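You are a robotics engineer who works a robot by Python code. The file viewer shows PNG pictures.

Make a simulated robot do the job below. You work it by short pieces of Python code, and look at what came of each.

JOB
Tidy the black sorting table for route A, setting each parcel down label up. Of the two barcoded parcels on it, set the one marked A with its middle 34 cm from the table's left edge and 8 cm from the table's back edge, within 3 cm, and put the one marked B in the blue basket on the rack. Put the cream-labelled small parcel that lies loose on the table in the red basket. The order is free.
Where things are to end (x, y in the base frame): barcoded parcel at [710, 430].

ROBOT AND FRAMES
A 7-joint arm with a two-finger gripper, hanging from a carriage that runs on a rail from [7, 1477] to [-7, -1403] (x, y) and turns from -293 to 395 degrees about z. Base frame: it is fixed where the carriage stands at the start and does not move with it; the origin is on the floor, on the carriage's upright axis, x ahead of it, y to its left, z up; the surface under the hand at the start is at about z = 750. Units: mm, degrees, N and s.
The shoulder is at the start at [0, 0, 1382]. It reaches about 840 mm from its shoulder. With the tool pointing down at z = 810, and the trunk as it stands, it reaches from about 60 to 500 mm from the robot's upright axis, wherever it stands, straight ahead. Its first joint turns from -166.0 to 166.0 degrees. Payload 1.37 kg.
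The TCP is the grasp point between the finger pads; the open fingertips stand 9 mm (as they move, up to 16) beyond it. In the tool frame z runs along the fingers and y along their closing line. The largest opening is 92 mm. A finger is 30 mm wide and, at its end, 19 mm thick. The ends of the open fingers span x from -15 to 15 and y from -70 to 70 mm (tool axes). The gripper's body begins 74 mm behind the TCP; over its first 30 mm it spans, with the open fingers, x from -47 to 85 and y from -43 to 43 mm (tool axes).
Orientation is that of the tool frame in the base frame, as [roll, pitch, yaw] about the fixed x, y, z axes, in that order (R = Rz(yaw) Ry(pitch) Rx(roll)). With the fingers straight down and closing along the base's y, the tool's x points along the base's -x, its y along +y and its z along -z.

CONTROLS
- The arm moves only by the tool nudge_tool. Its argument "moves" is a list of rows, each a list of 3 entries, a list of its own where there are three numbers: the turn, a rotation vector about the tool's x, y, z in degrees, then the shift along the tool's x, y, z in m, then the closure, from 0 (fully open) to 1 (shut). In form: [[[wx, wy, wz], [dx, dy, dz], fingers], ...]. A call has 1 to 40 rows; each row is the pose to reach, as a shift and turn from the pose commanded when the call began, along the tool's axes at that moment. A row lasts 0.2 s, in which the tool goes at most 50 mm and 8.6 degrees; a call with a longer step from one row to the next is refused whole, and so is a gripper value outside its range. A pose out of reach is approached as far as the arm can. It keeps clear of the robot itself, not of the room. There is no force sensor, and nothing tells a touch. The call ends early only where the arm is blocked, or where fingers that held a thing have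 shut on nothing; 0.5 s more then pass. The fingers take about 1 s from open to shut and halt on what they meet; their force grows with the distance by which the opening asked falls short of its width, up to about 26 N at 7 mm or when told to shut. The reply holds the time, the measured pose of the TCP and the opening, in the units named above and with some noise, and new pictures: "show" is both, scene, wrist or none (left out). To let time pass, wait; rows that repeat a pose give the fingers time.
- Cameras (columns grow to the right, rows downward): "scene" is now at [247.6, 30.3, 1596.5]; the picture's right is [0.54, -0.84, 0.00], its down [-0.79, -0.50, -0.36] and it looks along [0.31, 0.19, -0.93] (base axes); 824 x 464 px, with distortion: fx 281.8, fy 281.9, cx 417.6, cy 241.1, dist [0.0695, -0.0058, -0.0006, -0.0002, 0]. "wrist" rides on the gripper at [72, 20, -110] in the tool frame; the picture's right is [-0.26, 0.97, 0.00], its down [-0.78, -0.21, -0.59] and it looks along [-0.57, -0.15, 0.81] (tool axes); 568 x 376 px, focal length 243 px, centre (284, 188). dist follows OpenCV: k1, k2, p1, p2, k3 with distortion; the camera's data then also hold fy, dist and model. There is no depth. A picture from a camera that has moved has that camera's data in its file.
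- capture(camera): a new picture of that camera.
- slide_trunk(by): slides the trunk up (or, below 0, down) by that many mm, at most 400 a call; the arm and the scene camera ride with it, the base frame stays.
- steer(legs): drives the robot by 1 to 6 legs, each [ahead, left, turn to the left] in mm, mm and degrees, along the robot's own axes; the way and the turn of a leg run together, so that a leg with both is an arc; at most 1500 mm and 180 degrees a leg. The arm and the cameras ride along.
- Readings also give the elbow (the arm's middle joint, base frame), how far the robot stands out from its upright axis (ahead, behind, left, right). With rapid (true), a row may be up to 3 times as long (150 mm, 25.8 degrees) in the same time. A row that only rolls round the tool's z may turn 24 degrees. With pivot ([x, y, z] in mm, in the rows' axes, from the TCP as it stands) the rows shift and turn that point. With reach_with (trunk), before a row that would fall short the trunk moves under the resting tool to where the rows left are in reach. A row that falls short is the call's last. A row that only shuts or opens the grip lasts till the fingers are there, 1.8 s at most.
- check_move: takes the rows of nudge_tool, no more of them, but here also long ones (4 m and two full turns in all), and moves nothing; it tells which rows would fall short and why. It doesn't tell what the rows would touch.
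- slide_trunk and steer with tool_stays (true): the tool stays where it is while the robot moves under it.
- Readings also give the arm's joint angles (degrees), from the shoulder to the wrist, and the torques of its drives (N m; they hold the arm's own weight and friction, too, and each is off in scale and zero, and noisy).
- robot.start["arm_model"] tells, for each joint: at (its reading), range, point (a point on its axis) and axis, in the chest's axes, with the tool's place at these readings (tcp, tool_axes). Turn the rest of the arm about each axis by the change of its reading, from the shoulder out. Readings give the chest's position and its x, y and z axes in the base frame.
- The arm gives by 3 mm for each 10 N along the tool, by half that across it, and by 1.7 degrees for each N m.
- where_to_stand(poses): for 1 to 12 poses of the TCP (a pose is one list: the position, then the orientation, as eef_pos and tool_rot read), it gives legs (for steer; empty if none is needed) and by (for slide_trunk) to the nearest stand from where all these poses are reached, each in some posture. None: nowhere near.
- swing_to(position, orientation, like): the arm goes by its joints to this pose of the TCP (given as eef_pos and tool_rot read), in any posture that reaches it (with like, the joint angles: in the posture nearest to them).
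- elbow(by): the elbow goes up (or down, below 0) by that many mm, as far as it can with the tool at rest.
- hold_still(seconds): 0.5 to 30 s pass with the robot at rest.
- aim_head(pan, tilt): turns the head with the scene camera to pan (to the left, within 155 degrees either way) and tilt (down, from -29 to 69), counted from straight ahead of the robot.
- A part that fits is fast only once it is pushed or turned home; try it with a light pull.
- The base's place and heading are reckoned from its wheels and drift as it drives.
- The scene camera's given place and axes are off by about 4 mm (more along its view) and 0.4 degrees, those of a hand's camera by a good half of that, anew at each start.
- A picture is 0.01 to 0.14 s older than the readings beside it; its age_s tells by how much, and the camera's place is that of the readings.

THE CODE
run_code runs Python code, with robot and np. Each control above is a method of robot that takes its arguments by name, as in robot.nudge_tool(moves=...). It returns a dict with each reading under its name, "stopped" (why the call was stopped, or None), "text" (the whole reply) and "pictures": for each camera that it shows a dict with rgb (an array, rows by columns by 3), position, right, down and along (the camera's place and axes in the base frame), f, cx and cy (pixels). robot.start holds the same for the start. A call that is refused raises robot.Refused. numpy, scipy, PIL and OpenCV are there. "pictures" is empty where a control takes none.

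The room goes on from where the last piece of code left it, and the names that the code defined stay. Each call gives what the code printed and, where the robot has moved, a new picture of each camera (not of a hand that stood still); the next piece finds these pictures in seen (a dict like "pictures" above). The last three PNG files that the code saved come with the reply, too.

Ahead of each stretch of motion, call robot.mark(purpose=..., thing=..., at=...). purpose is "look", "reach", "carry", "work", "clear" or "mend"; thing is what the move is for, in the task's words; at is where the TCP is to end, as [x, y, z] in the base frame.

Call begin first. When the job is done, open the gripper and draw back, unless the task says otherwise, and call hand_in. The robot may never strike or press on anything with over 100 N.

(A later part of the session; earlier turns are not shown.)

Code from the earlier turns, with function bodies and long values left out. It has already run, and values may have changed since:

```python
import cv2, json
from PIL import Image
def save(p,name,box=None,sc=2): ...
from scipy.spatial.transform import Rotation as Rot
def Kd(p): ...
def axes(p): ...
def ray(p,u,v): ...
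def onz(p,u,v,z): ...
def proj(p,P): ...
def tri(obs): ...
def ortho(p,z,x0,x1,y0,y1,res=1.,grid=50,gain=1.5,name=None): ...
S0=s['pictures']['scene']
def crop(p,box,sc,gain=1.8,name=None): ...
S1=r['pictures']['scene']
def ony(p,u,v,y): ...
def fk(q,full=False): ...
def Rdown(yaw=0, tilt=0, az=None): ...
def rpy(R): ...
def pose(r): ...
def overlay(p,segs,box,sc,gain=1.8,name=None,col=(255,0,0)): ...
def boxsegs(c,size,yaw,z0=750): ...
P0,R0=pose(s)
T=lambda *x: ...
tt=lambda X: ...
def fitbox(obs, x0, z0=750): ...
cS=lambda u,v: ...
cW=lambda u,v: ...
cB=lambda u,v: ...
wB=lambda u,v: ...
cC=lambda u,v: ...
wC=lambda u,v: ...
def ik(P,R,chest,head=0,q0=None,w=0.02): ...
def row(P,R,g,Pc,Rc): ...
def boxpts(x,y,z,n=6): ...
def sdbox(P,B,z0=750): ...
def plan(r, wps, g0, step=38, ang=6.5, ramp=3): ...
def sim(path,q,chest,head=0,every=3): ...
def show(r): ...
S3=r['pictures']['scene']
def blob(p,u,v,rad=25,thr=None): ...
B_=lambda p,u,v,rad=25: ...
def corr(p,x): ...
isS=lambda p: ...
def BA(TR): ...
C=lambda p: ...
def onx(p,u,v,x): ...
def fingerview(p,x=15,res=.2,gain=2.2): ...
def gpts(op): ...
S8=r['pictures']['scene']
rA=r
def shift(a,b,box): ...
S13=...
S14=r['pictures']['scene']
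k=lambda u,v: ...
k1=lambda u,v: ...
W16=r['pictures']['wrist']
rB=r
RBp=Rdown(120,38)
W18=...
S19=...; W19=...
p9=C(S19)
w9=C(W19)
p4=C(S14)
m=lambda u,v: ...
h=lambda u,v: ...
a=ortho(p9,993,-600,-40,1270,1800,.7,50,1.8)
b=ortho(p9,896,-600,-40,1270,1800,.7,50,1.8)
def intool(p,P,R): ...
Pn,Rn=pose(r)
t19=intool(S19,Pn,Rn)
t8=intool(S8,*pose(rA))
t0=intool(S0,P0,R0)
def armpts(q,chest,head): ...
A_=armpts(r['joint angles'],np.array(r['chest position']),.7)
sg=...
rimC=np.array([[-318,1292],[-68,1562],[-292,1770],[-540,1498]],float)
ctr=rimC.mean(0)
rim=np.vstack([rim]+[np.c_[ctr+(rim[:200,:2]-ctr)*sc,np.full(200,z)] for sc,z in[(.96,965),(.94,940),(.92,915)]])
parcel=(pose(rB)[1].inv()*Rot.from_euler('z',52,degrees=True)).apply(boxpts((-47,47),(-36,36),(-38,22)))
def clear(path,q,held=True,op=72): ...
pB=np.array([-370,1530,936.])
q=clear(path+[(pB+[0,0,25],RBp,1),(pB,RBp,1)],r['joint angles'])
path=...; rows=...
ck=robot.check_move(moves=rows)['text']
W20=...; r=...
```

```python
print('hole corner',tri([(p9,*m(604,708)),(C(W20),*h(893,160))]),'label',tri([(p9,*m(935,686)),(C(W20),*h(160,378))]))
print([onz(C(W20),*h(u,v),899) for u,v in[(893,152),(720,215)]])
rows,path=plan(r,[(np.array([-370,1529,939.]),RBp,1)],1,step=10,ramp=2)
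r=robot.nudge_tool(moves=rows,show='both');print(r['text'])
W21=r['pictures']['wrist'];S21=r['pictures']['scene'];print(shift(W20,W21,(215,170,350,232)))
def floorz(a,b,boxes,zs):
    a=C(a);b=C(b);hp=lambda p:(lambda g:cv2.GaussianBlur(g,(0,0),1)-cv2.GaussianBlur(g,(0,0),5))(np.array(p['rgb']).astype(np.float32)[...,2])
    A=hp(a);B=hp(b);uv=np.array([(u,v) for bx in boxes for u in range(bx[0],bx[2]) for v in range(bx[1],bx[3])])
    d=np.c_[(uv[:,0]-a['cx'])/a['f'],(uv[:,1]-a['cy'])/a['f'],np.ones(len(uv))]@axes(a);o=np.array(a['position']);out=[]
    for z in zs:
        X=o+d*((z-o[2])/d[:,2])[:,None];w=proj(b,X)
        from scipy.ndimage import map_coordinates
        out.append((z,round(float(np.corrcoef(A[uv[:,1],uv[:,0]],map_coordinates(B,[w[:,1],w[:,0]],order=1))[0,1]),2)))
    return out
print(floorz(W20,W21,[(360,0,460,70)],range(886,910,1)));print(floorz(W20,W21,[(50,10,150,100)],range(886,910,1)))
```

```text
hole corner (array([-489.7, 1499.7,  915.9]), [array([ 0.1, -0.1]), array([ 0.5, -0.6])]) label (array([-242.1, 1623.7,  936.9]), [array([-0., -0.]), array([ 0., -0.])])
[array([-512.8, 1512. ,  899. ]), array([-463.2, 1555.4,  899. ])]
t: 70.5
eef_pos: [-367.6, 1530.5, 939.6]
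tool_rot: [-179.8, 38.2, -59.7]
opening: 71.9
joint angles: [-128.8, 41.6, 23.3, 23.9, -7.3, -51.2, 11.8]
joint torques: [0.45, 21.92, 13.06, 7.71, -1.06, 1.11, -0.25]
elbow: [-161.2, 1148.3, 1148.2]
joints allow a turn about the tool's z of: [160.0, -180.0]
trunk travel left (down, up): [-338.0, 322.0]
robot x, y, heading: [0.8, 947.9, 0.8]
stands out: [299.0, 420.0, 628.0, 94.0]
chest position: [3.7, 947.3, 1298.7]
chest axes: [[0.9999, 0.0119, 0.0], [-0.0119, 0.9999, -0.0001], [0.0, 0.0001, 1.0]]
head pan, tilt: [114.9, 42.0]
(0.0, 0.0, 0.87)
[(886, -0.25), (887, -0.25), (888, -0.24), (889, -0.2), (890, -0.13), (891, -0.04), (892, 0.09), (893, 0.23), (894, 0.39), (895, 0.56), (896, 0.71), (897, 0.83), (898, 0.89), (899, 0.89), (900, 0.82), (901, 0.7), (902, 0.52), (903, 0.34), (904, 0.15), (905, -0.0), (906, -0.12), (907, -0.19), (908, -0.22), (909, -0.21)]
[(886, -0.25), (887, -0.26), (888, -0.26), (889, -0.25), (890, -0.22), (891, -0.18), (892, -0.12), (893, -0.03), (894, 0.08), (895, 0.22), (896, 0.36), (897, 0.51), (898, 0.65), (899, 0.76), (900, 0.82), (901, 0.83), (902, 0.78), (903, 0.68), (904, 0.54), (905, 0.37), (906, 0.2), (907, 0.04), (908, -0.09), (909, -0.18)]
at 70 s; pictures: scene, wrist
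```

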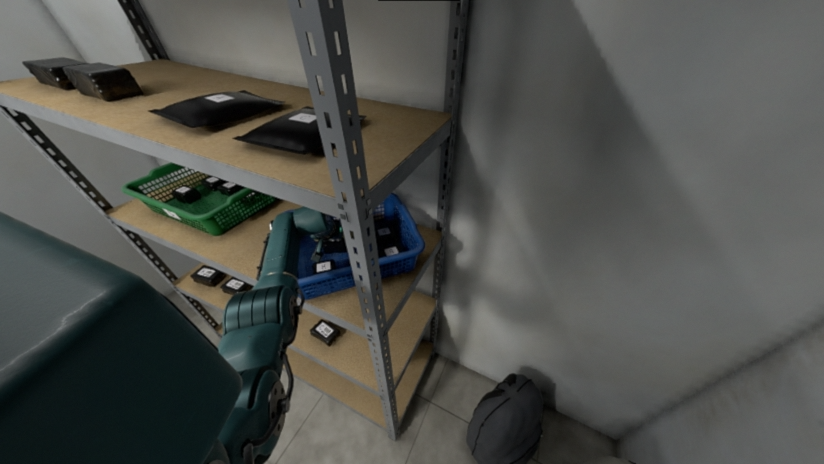

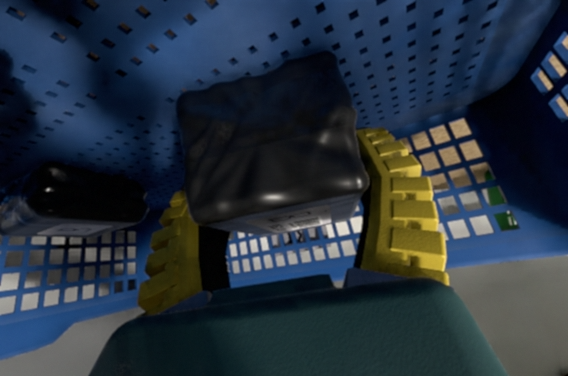

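```python
Pn,Rn=pose(r);pB=Pn+[0,0,-4]
robot.mark(purpose="carry",thing="barcoded parcel marked B",at=pB.tolist())
r=robot.nudge_tool(moves=[row(pB,Rn,1,Pn,Rn)]);print(r['text'])
robot.mark(purpose="clear",thing="barcoded parcel marked B",at=[-260,1228,1060])
r=robot.nudge_tool(moves=[[[0,0,0],[0,0,0],0.0]],show='both');show(r)
Pn,Rn=pose(r)
rows,path=plan(r,[(Pn+[3,-6,44],RBp,0),([-350,1485,1010],Rdown(120,44),0),([-325,1415,1046],Rdown(118,52),0),([-294,1325,1062],Rdown(118,52),0),([-260,1228,1060],Rdown(120,48),0)],0,step=28)
print(len(rows),robot.check_move(moves=rows)['text'])
q=clear(path,r['joint angles'],False,98)
```

```text
t: 70.8
eef_pos: [-368.5, 1531.0, 937.5]
tool_rot: [-179.9, 38.2, -59.7]
opening: 71.9
joint angles: [-128.8, 41.9, 22.9, 23.7, -7.3, -50.9, 11.8]
joint torques: [0.49, 18.02, 11.11, 6.37, -0.86, 0.92, -0.22]
elbow: [-159.7, 1147.6, 1152.2]
joints allow a turn about the tool's z of: [160.0, -180.0]
trunk travel left (down, up): [-338.0, 322.0]
robot x, y, heading: [0.8, 947.9, 0.8]
stands out: [299.0, 421.0, 628.0, 94.0]
chest position: [4.1, 948.4, 1298.8]
chest axes: [[0.9999, 0.0119, -0.0001], [-0.0119, 0.9999, 0.0001], [0.0001, -0.0001, 1.0]]
head pan, tilt: [114.9, 42.0]
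{'stopped': None, 't': 71.6, 'eef_pos': [-369.5, 1529.9, 935.4], 'tool_rot': [-180.0, 38.1, -59.6], 'opening': 92.0, 'joint angles': [-128.8, 41.9, 22.6, 23.6, -7.3, -50.5, 11.9], 'elbow': [-160.7, 1147.7, 1147.0], 'chest position': [4.2, 948.4, 1298.7], 'robot x, y, heading': [0.8, 947.9, 0.8]}
16 every row is in reach
0 [-369.4 1529.7  944.4] beam 72 post 87 rim 45 parc 21 0.0
1 [-368.4 1527.7  962.4] beam 54 post 88 rim 48 parc 39 0.0
2 [-364.3 1519.1  987.4] beam 30 post 90 rim 49 parc 59 0.0
3 [-355.4 1498.3 1002.2] beam 24 post 96 rim 43 parc 53 0.0
4 [-346.7 1476.3 1015.6] beam 19 post 96 rim 31 parc 55 0.0
5 [-338.6 1454.1 1029. ] beam 16 post 86 rim 29 parc 66 0.0
6 [-330.5 1430.9 1040.5] beam 24 post 79 rim 25 parc 79 0.0
7 [-322.  1406.4 1048.4] beam 32 post 78 rim 23 parc 86 0.0
8 [-313.4 1381.4 1054.6] beam 45 post 83 rim 26 parc 94 0.0
9 [-304.7 1356.1 1059.5] beam 64 post 92 rim 39 parc 106 0.0
10 [-295.9 1330.5 1061.9] beam 79 post 106 rim 46 parc 120 0.0
11 [-287.  1304.9 1062. ] beam 94 post 104 rim 49 parc 135 0.0
12 [-278.  1279.2 1061.8] beam 109 post 98 rim 58 parc 152 0.0
13 [-269.  1253.6 1061.2] beam 125 post 95 rim 76 parc 170 0.0
14 [-263.  1236.5 1060.5] beam 136 post 97 rim 90 parc 182 0.0
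15 [-260. 1228. 1060.] beam 141 post 98 rim 97 parc 187 0.0
at 72 s; pictures: scene, wrist
```

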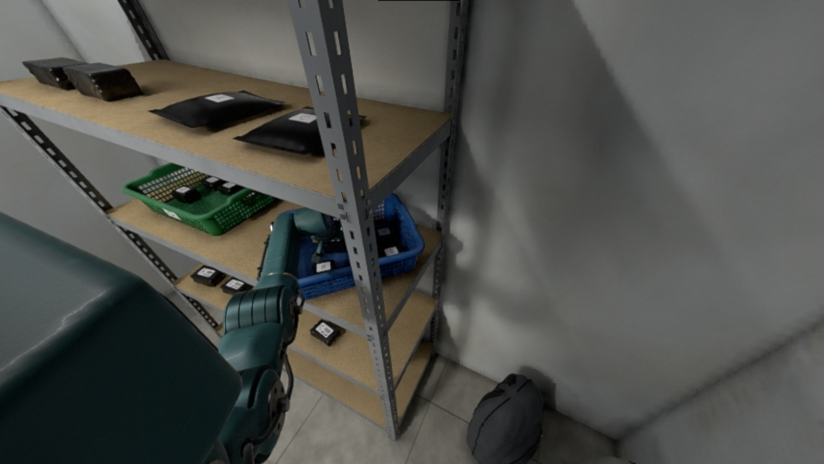

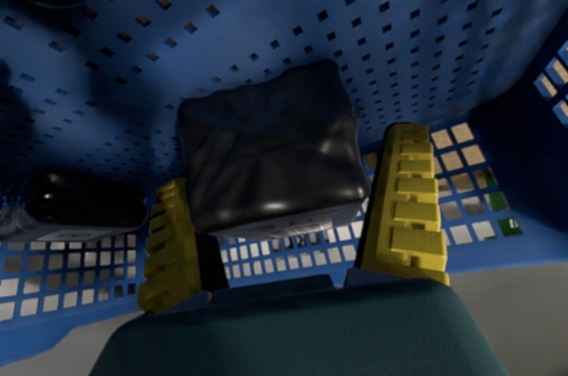

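```python
r=robot.nudge_tool(moves=rows,show='both');show(r)
S22=r['pictures']['scene'];W22=r['pictures']['wrist']
Image.fromarray(np.hstack([crop(S19,(260,170,440,320),4,1.6),crop(S22,(260,170,440,320),4,1.6)])).save('a.png');crop(W22,(0,0,568,376),2,1.8,'b.png')
Image.fromarray(np.hstack([ortho(C(S3),793,280,760,-380,80,.7,50),ortho(C(S13),793,280,760,-380,80,.7,50)])).save('c.png')
pa=onz(C(S13),*blob(S13,437,195),795);bl=onz(C(S13),333.5,180.5,747);print(pa,bl,bl-pa)
```

```text
{'stopped': None, 't': 75.3, 'eef_pos': [-261.6, 1227.6, 1061.4], 'tool_rot': [-179.8, 48.1, -60.3], 'opening': 92.0, 'joint angles': [-156.7, -44.7, 63.6, 104.2, -27.4, -82.7, 31.0], 'elbow': [27.1, 938.0, 1056.8], 'chest position': [5.0, 948.5, 1303.4], 'robot x, y, heading': [0.8, 947.9, 0.8]}
[712.3 440.  795. ] [788.2 770.2 747. ] [ 76.  330.2 -48. ]
at 75 s; pictures: scene, wrist, a.png, b.png, c.png
```

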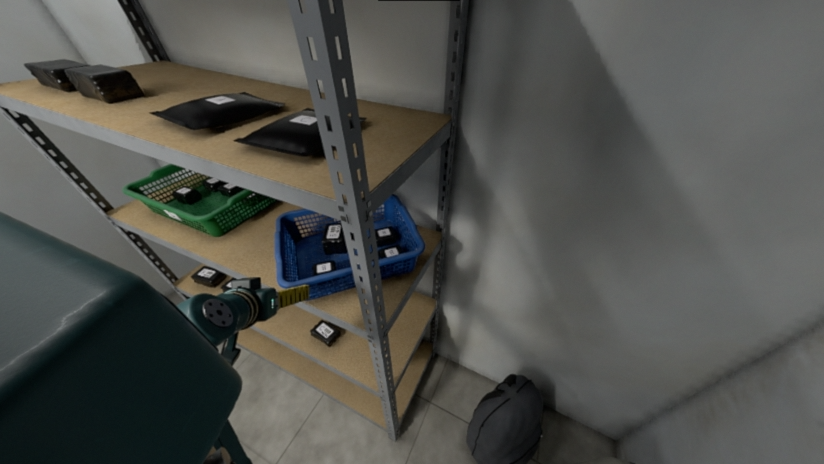

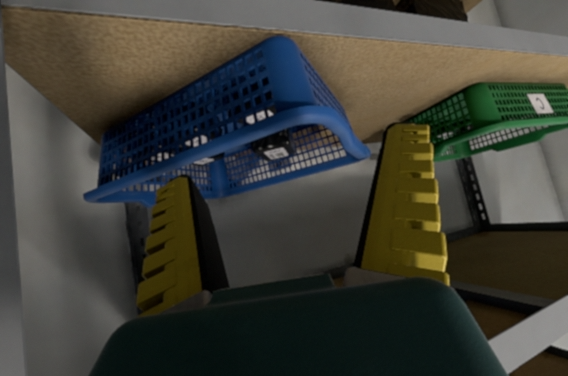

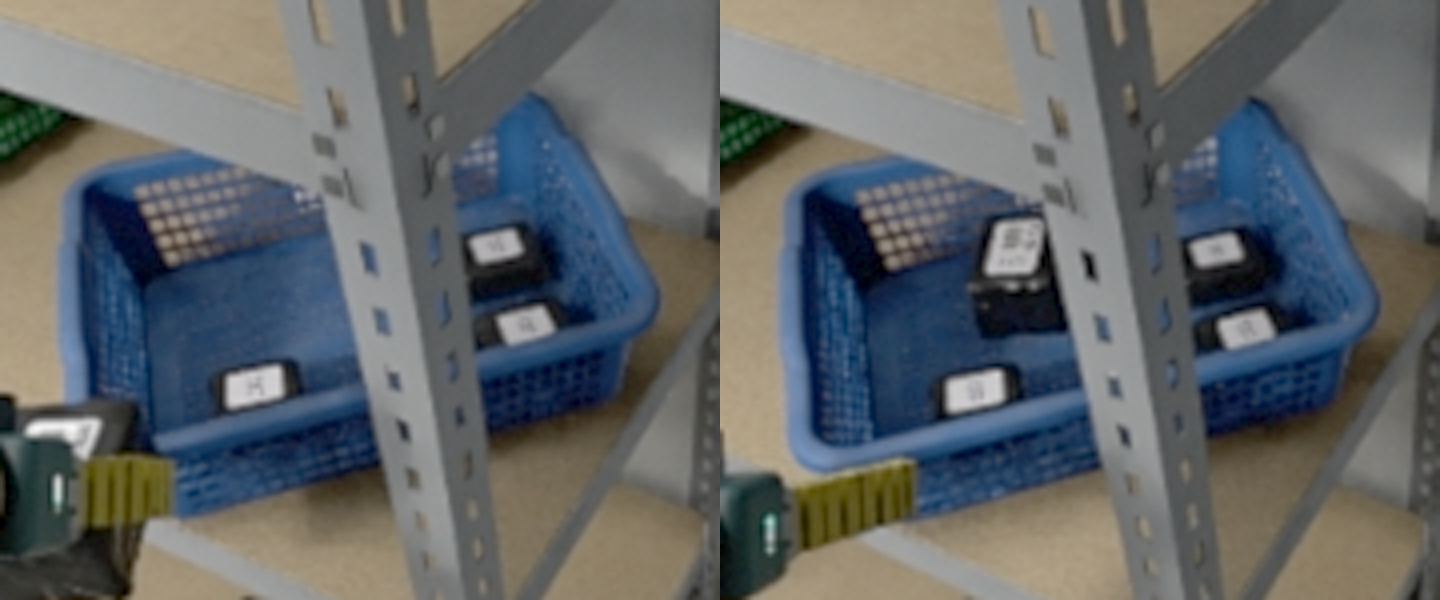

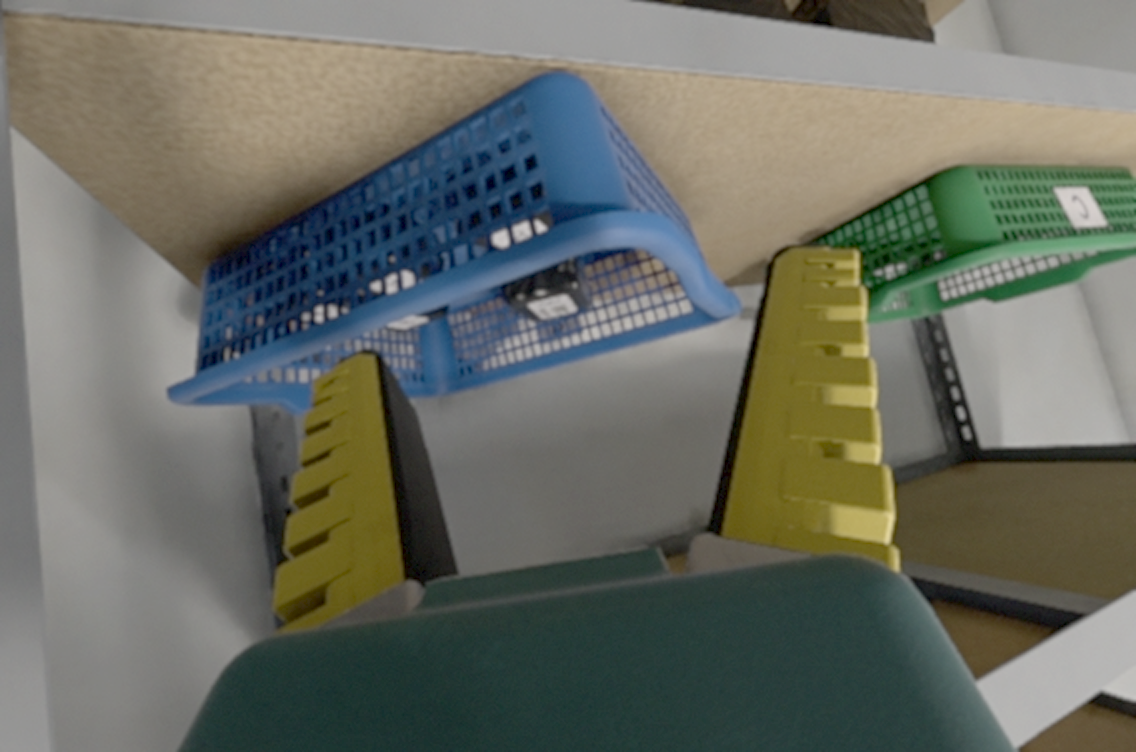

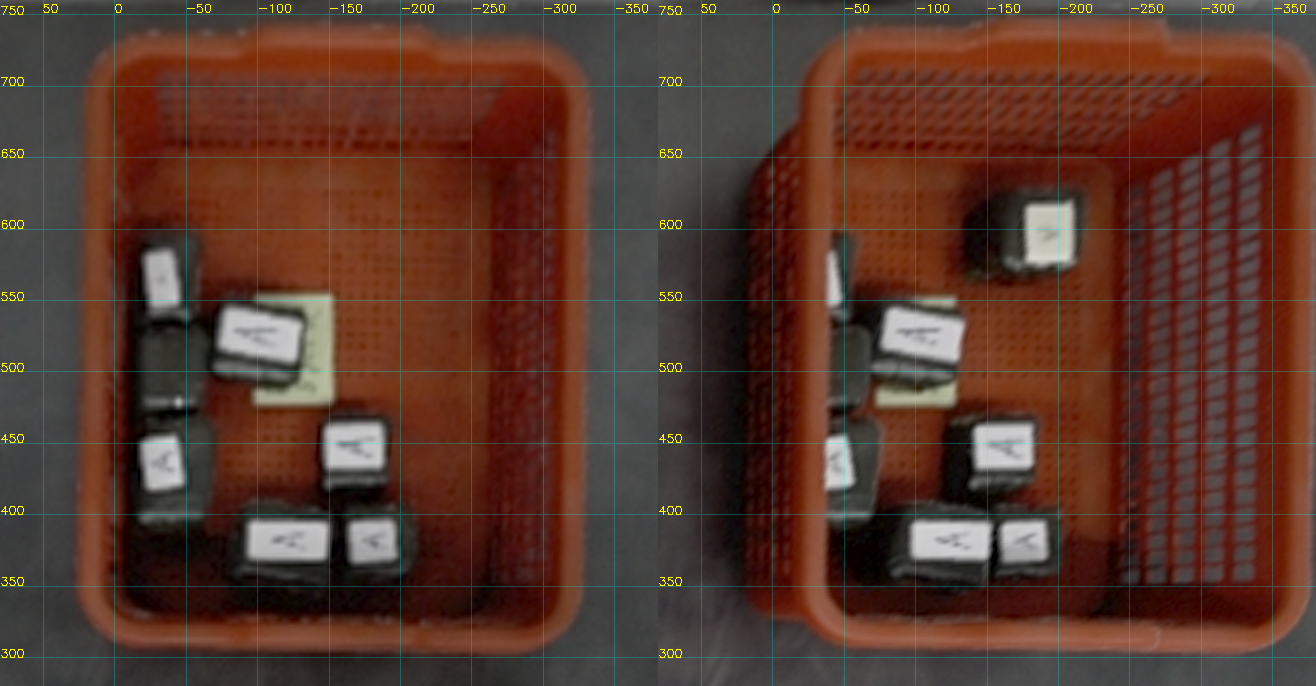

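Request:
hand_in()

```text
Handed in.
```

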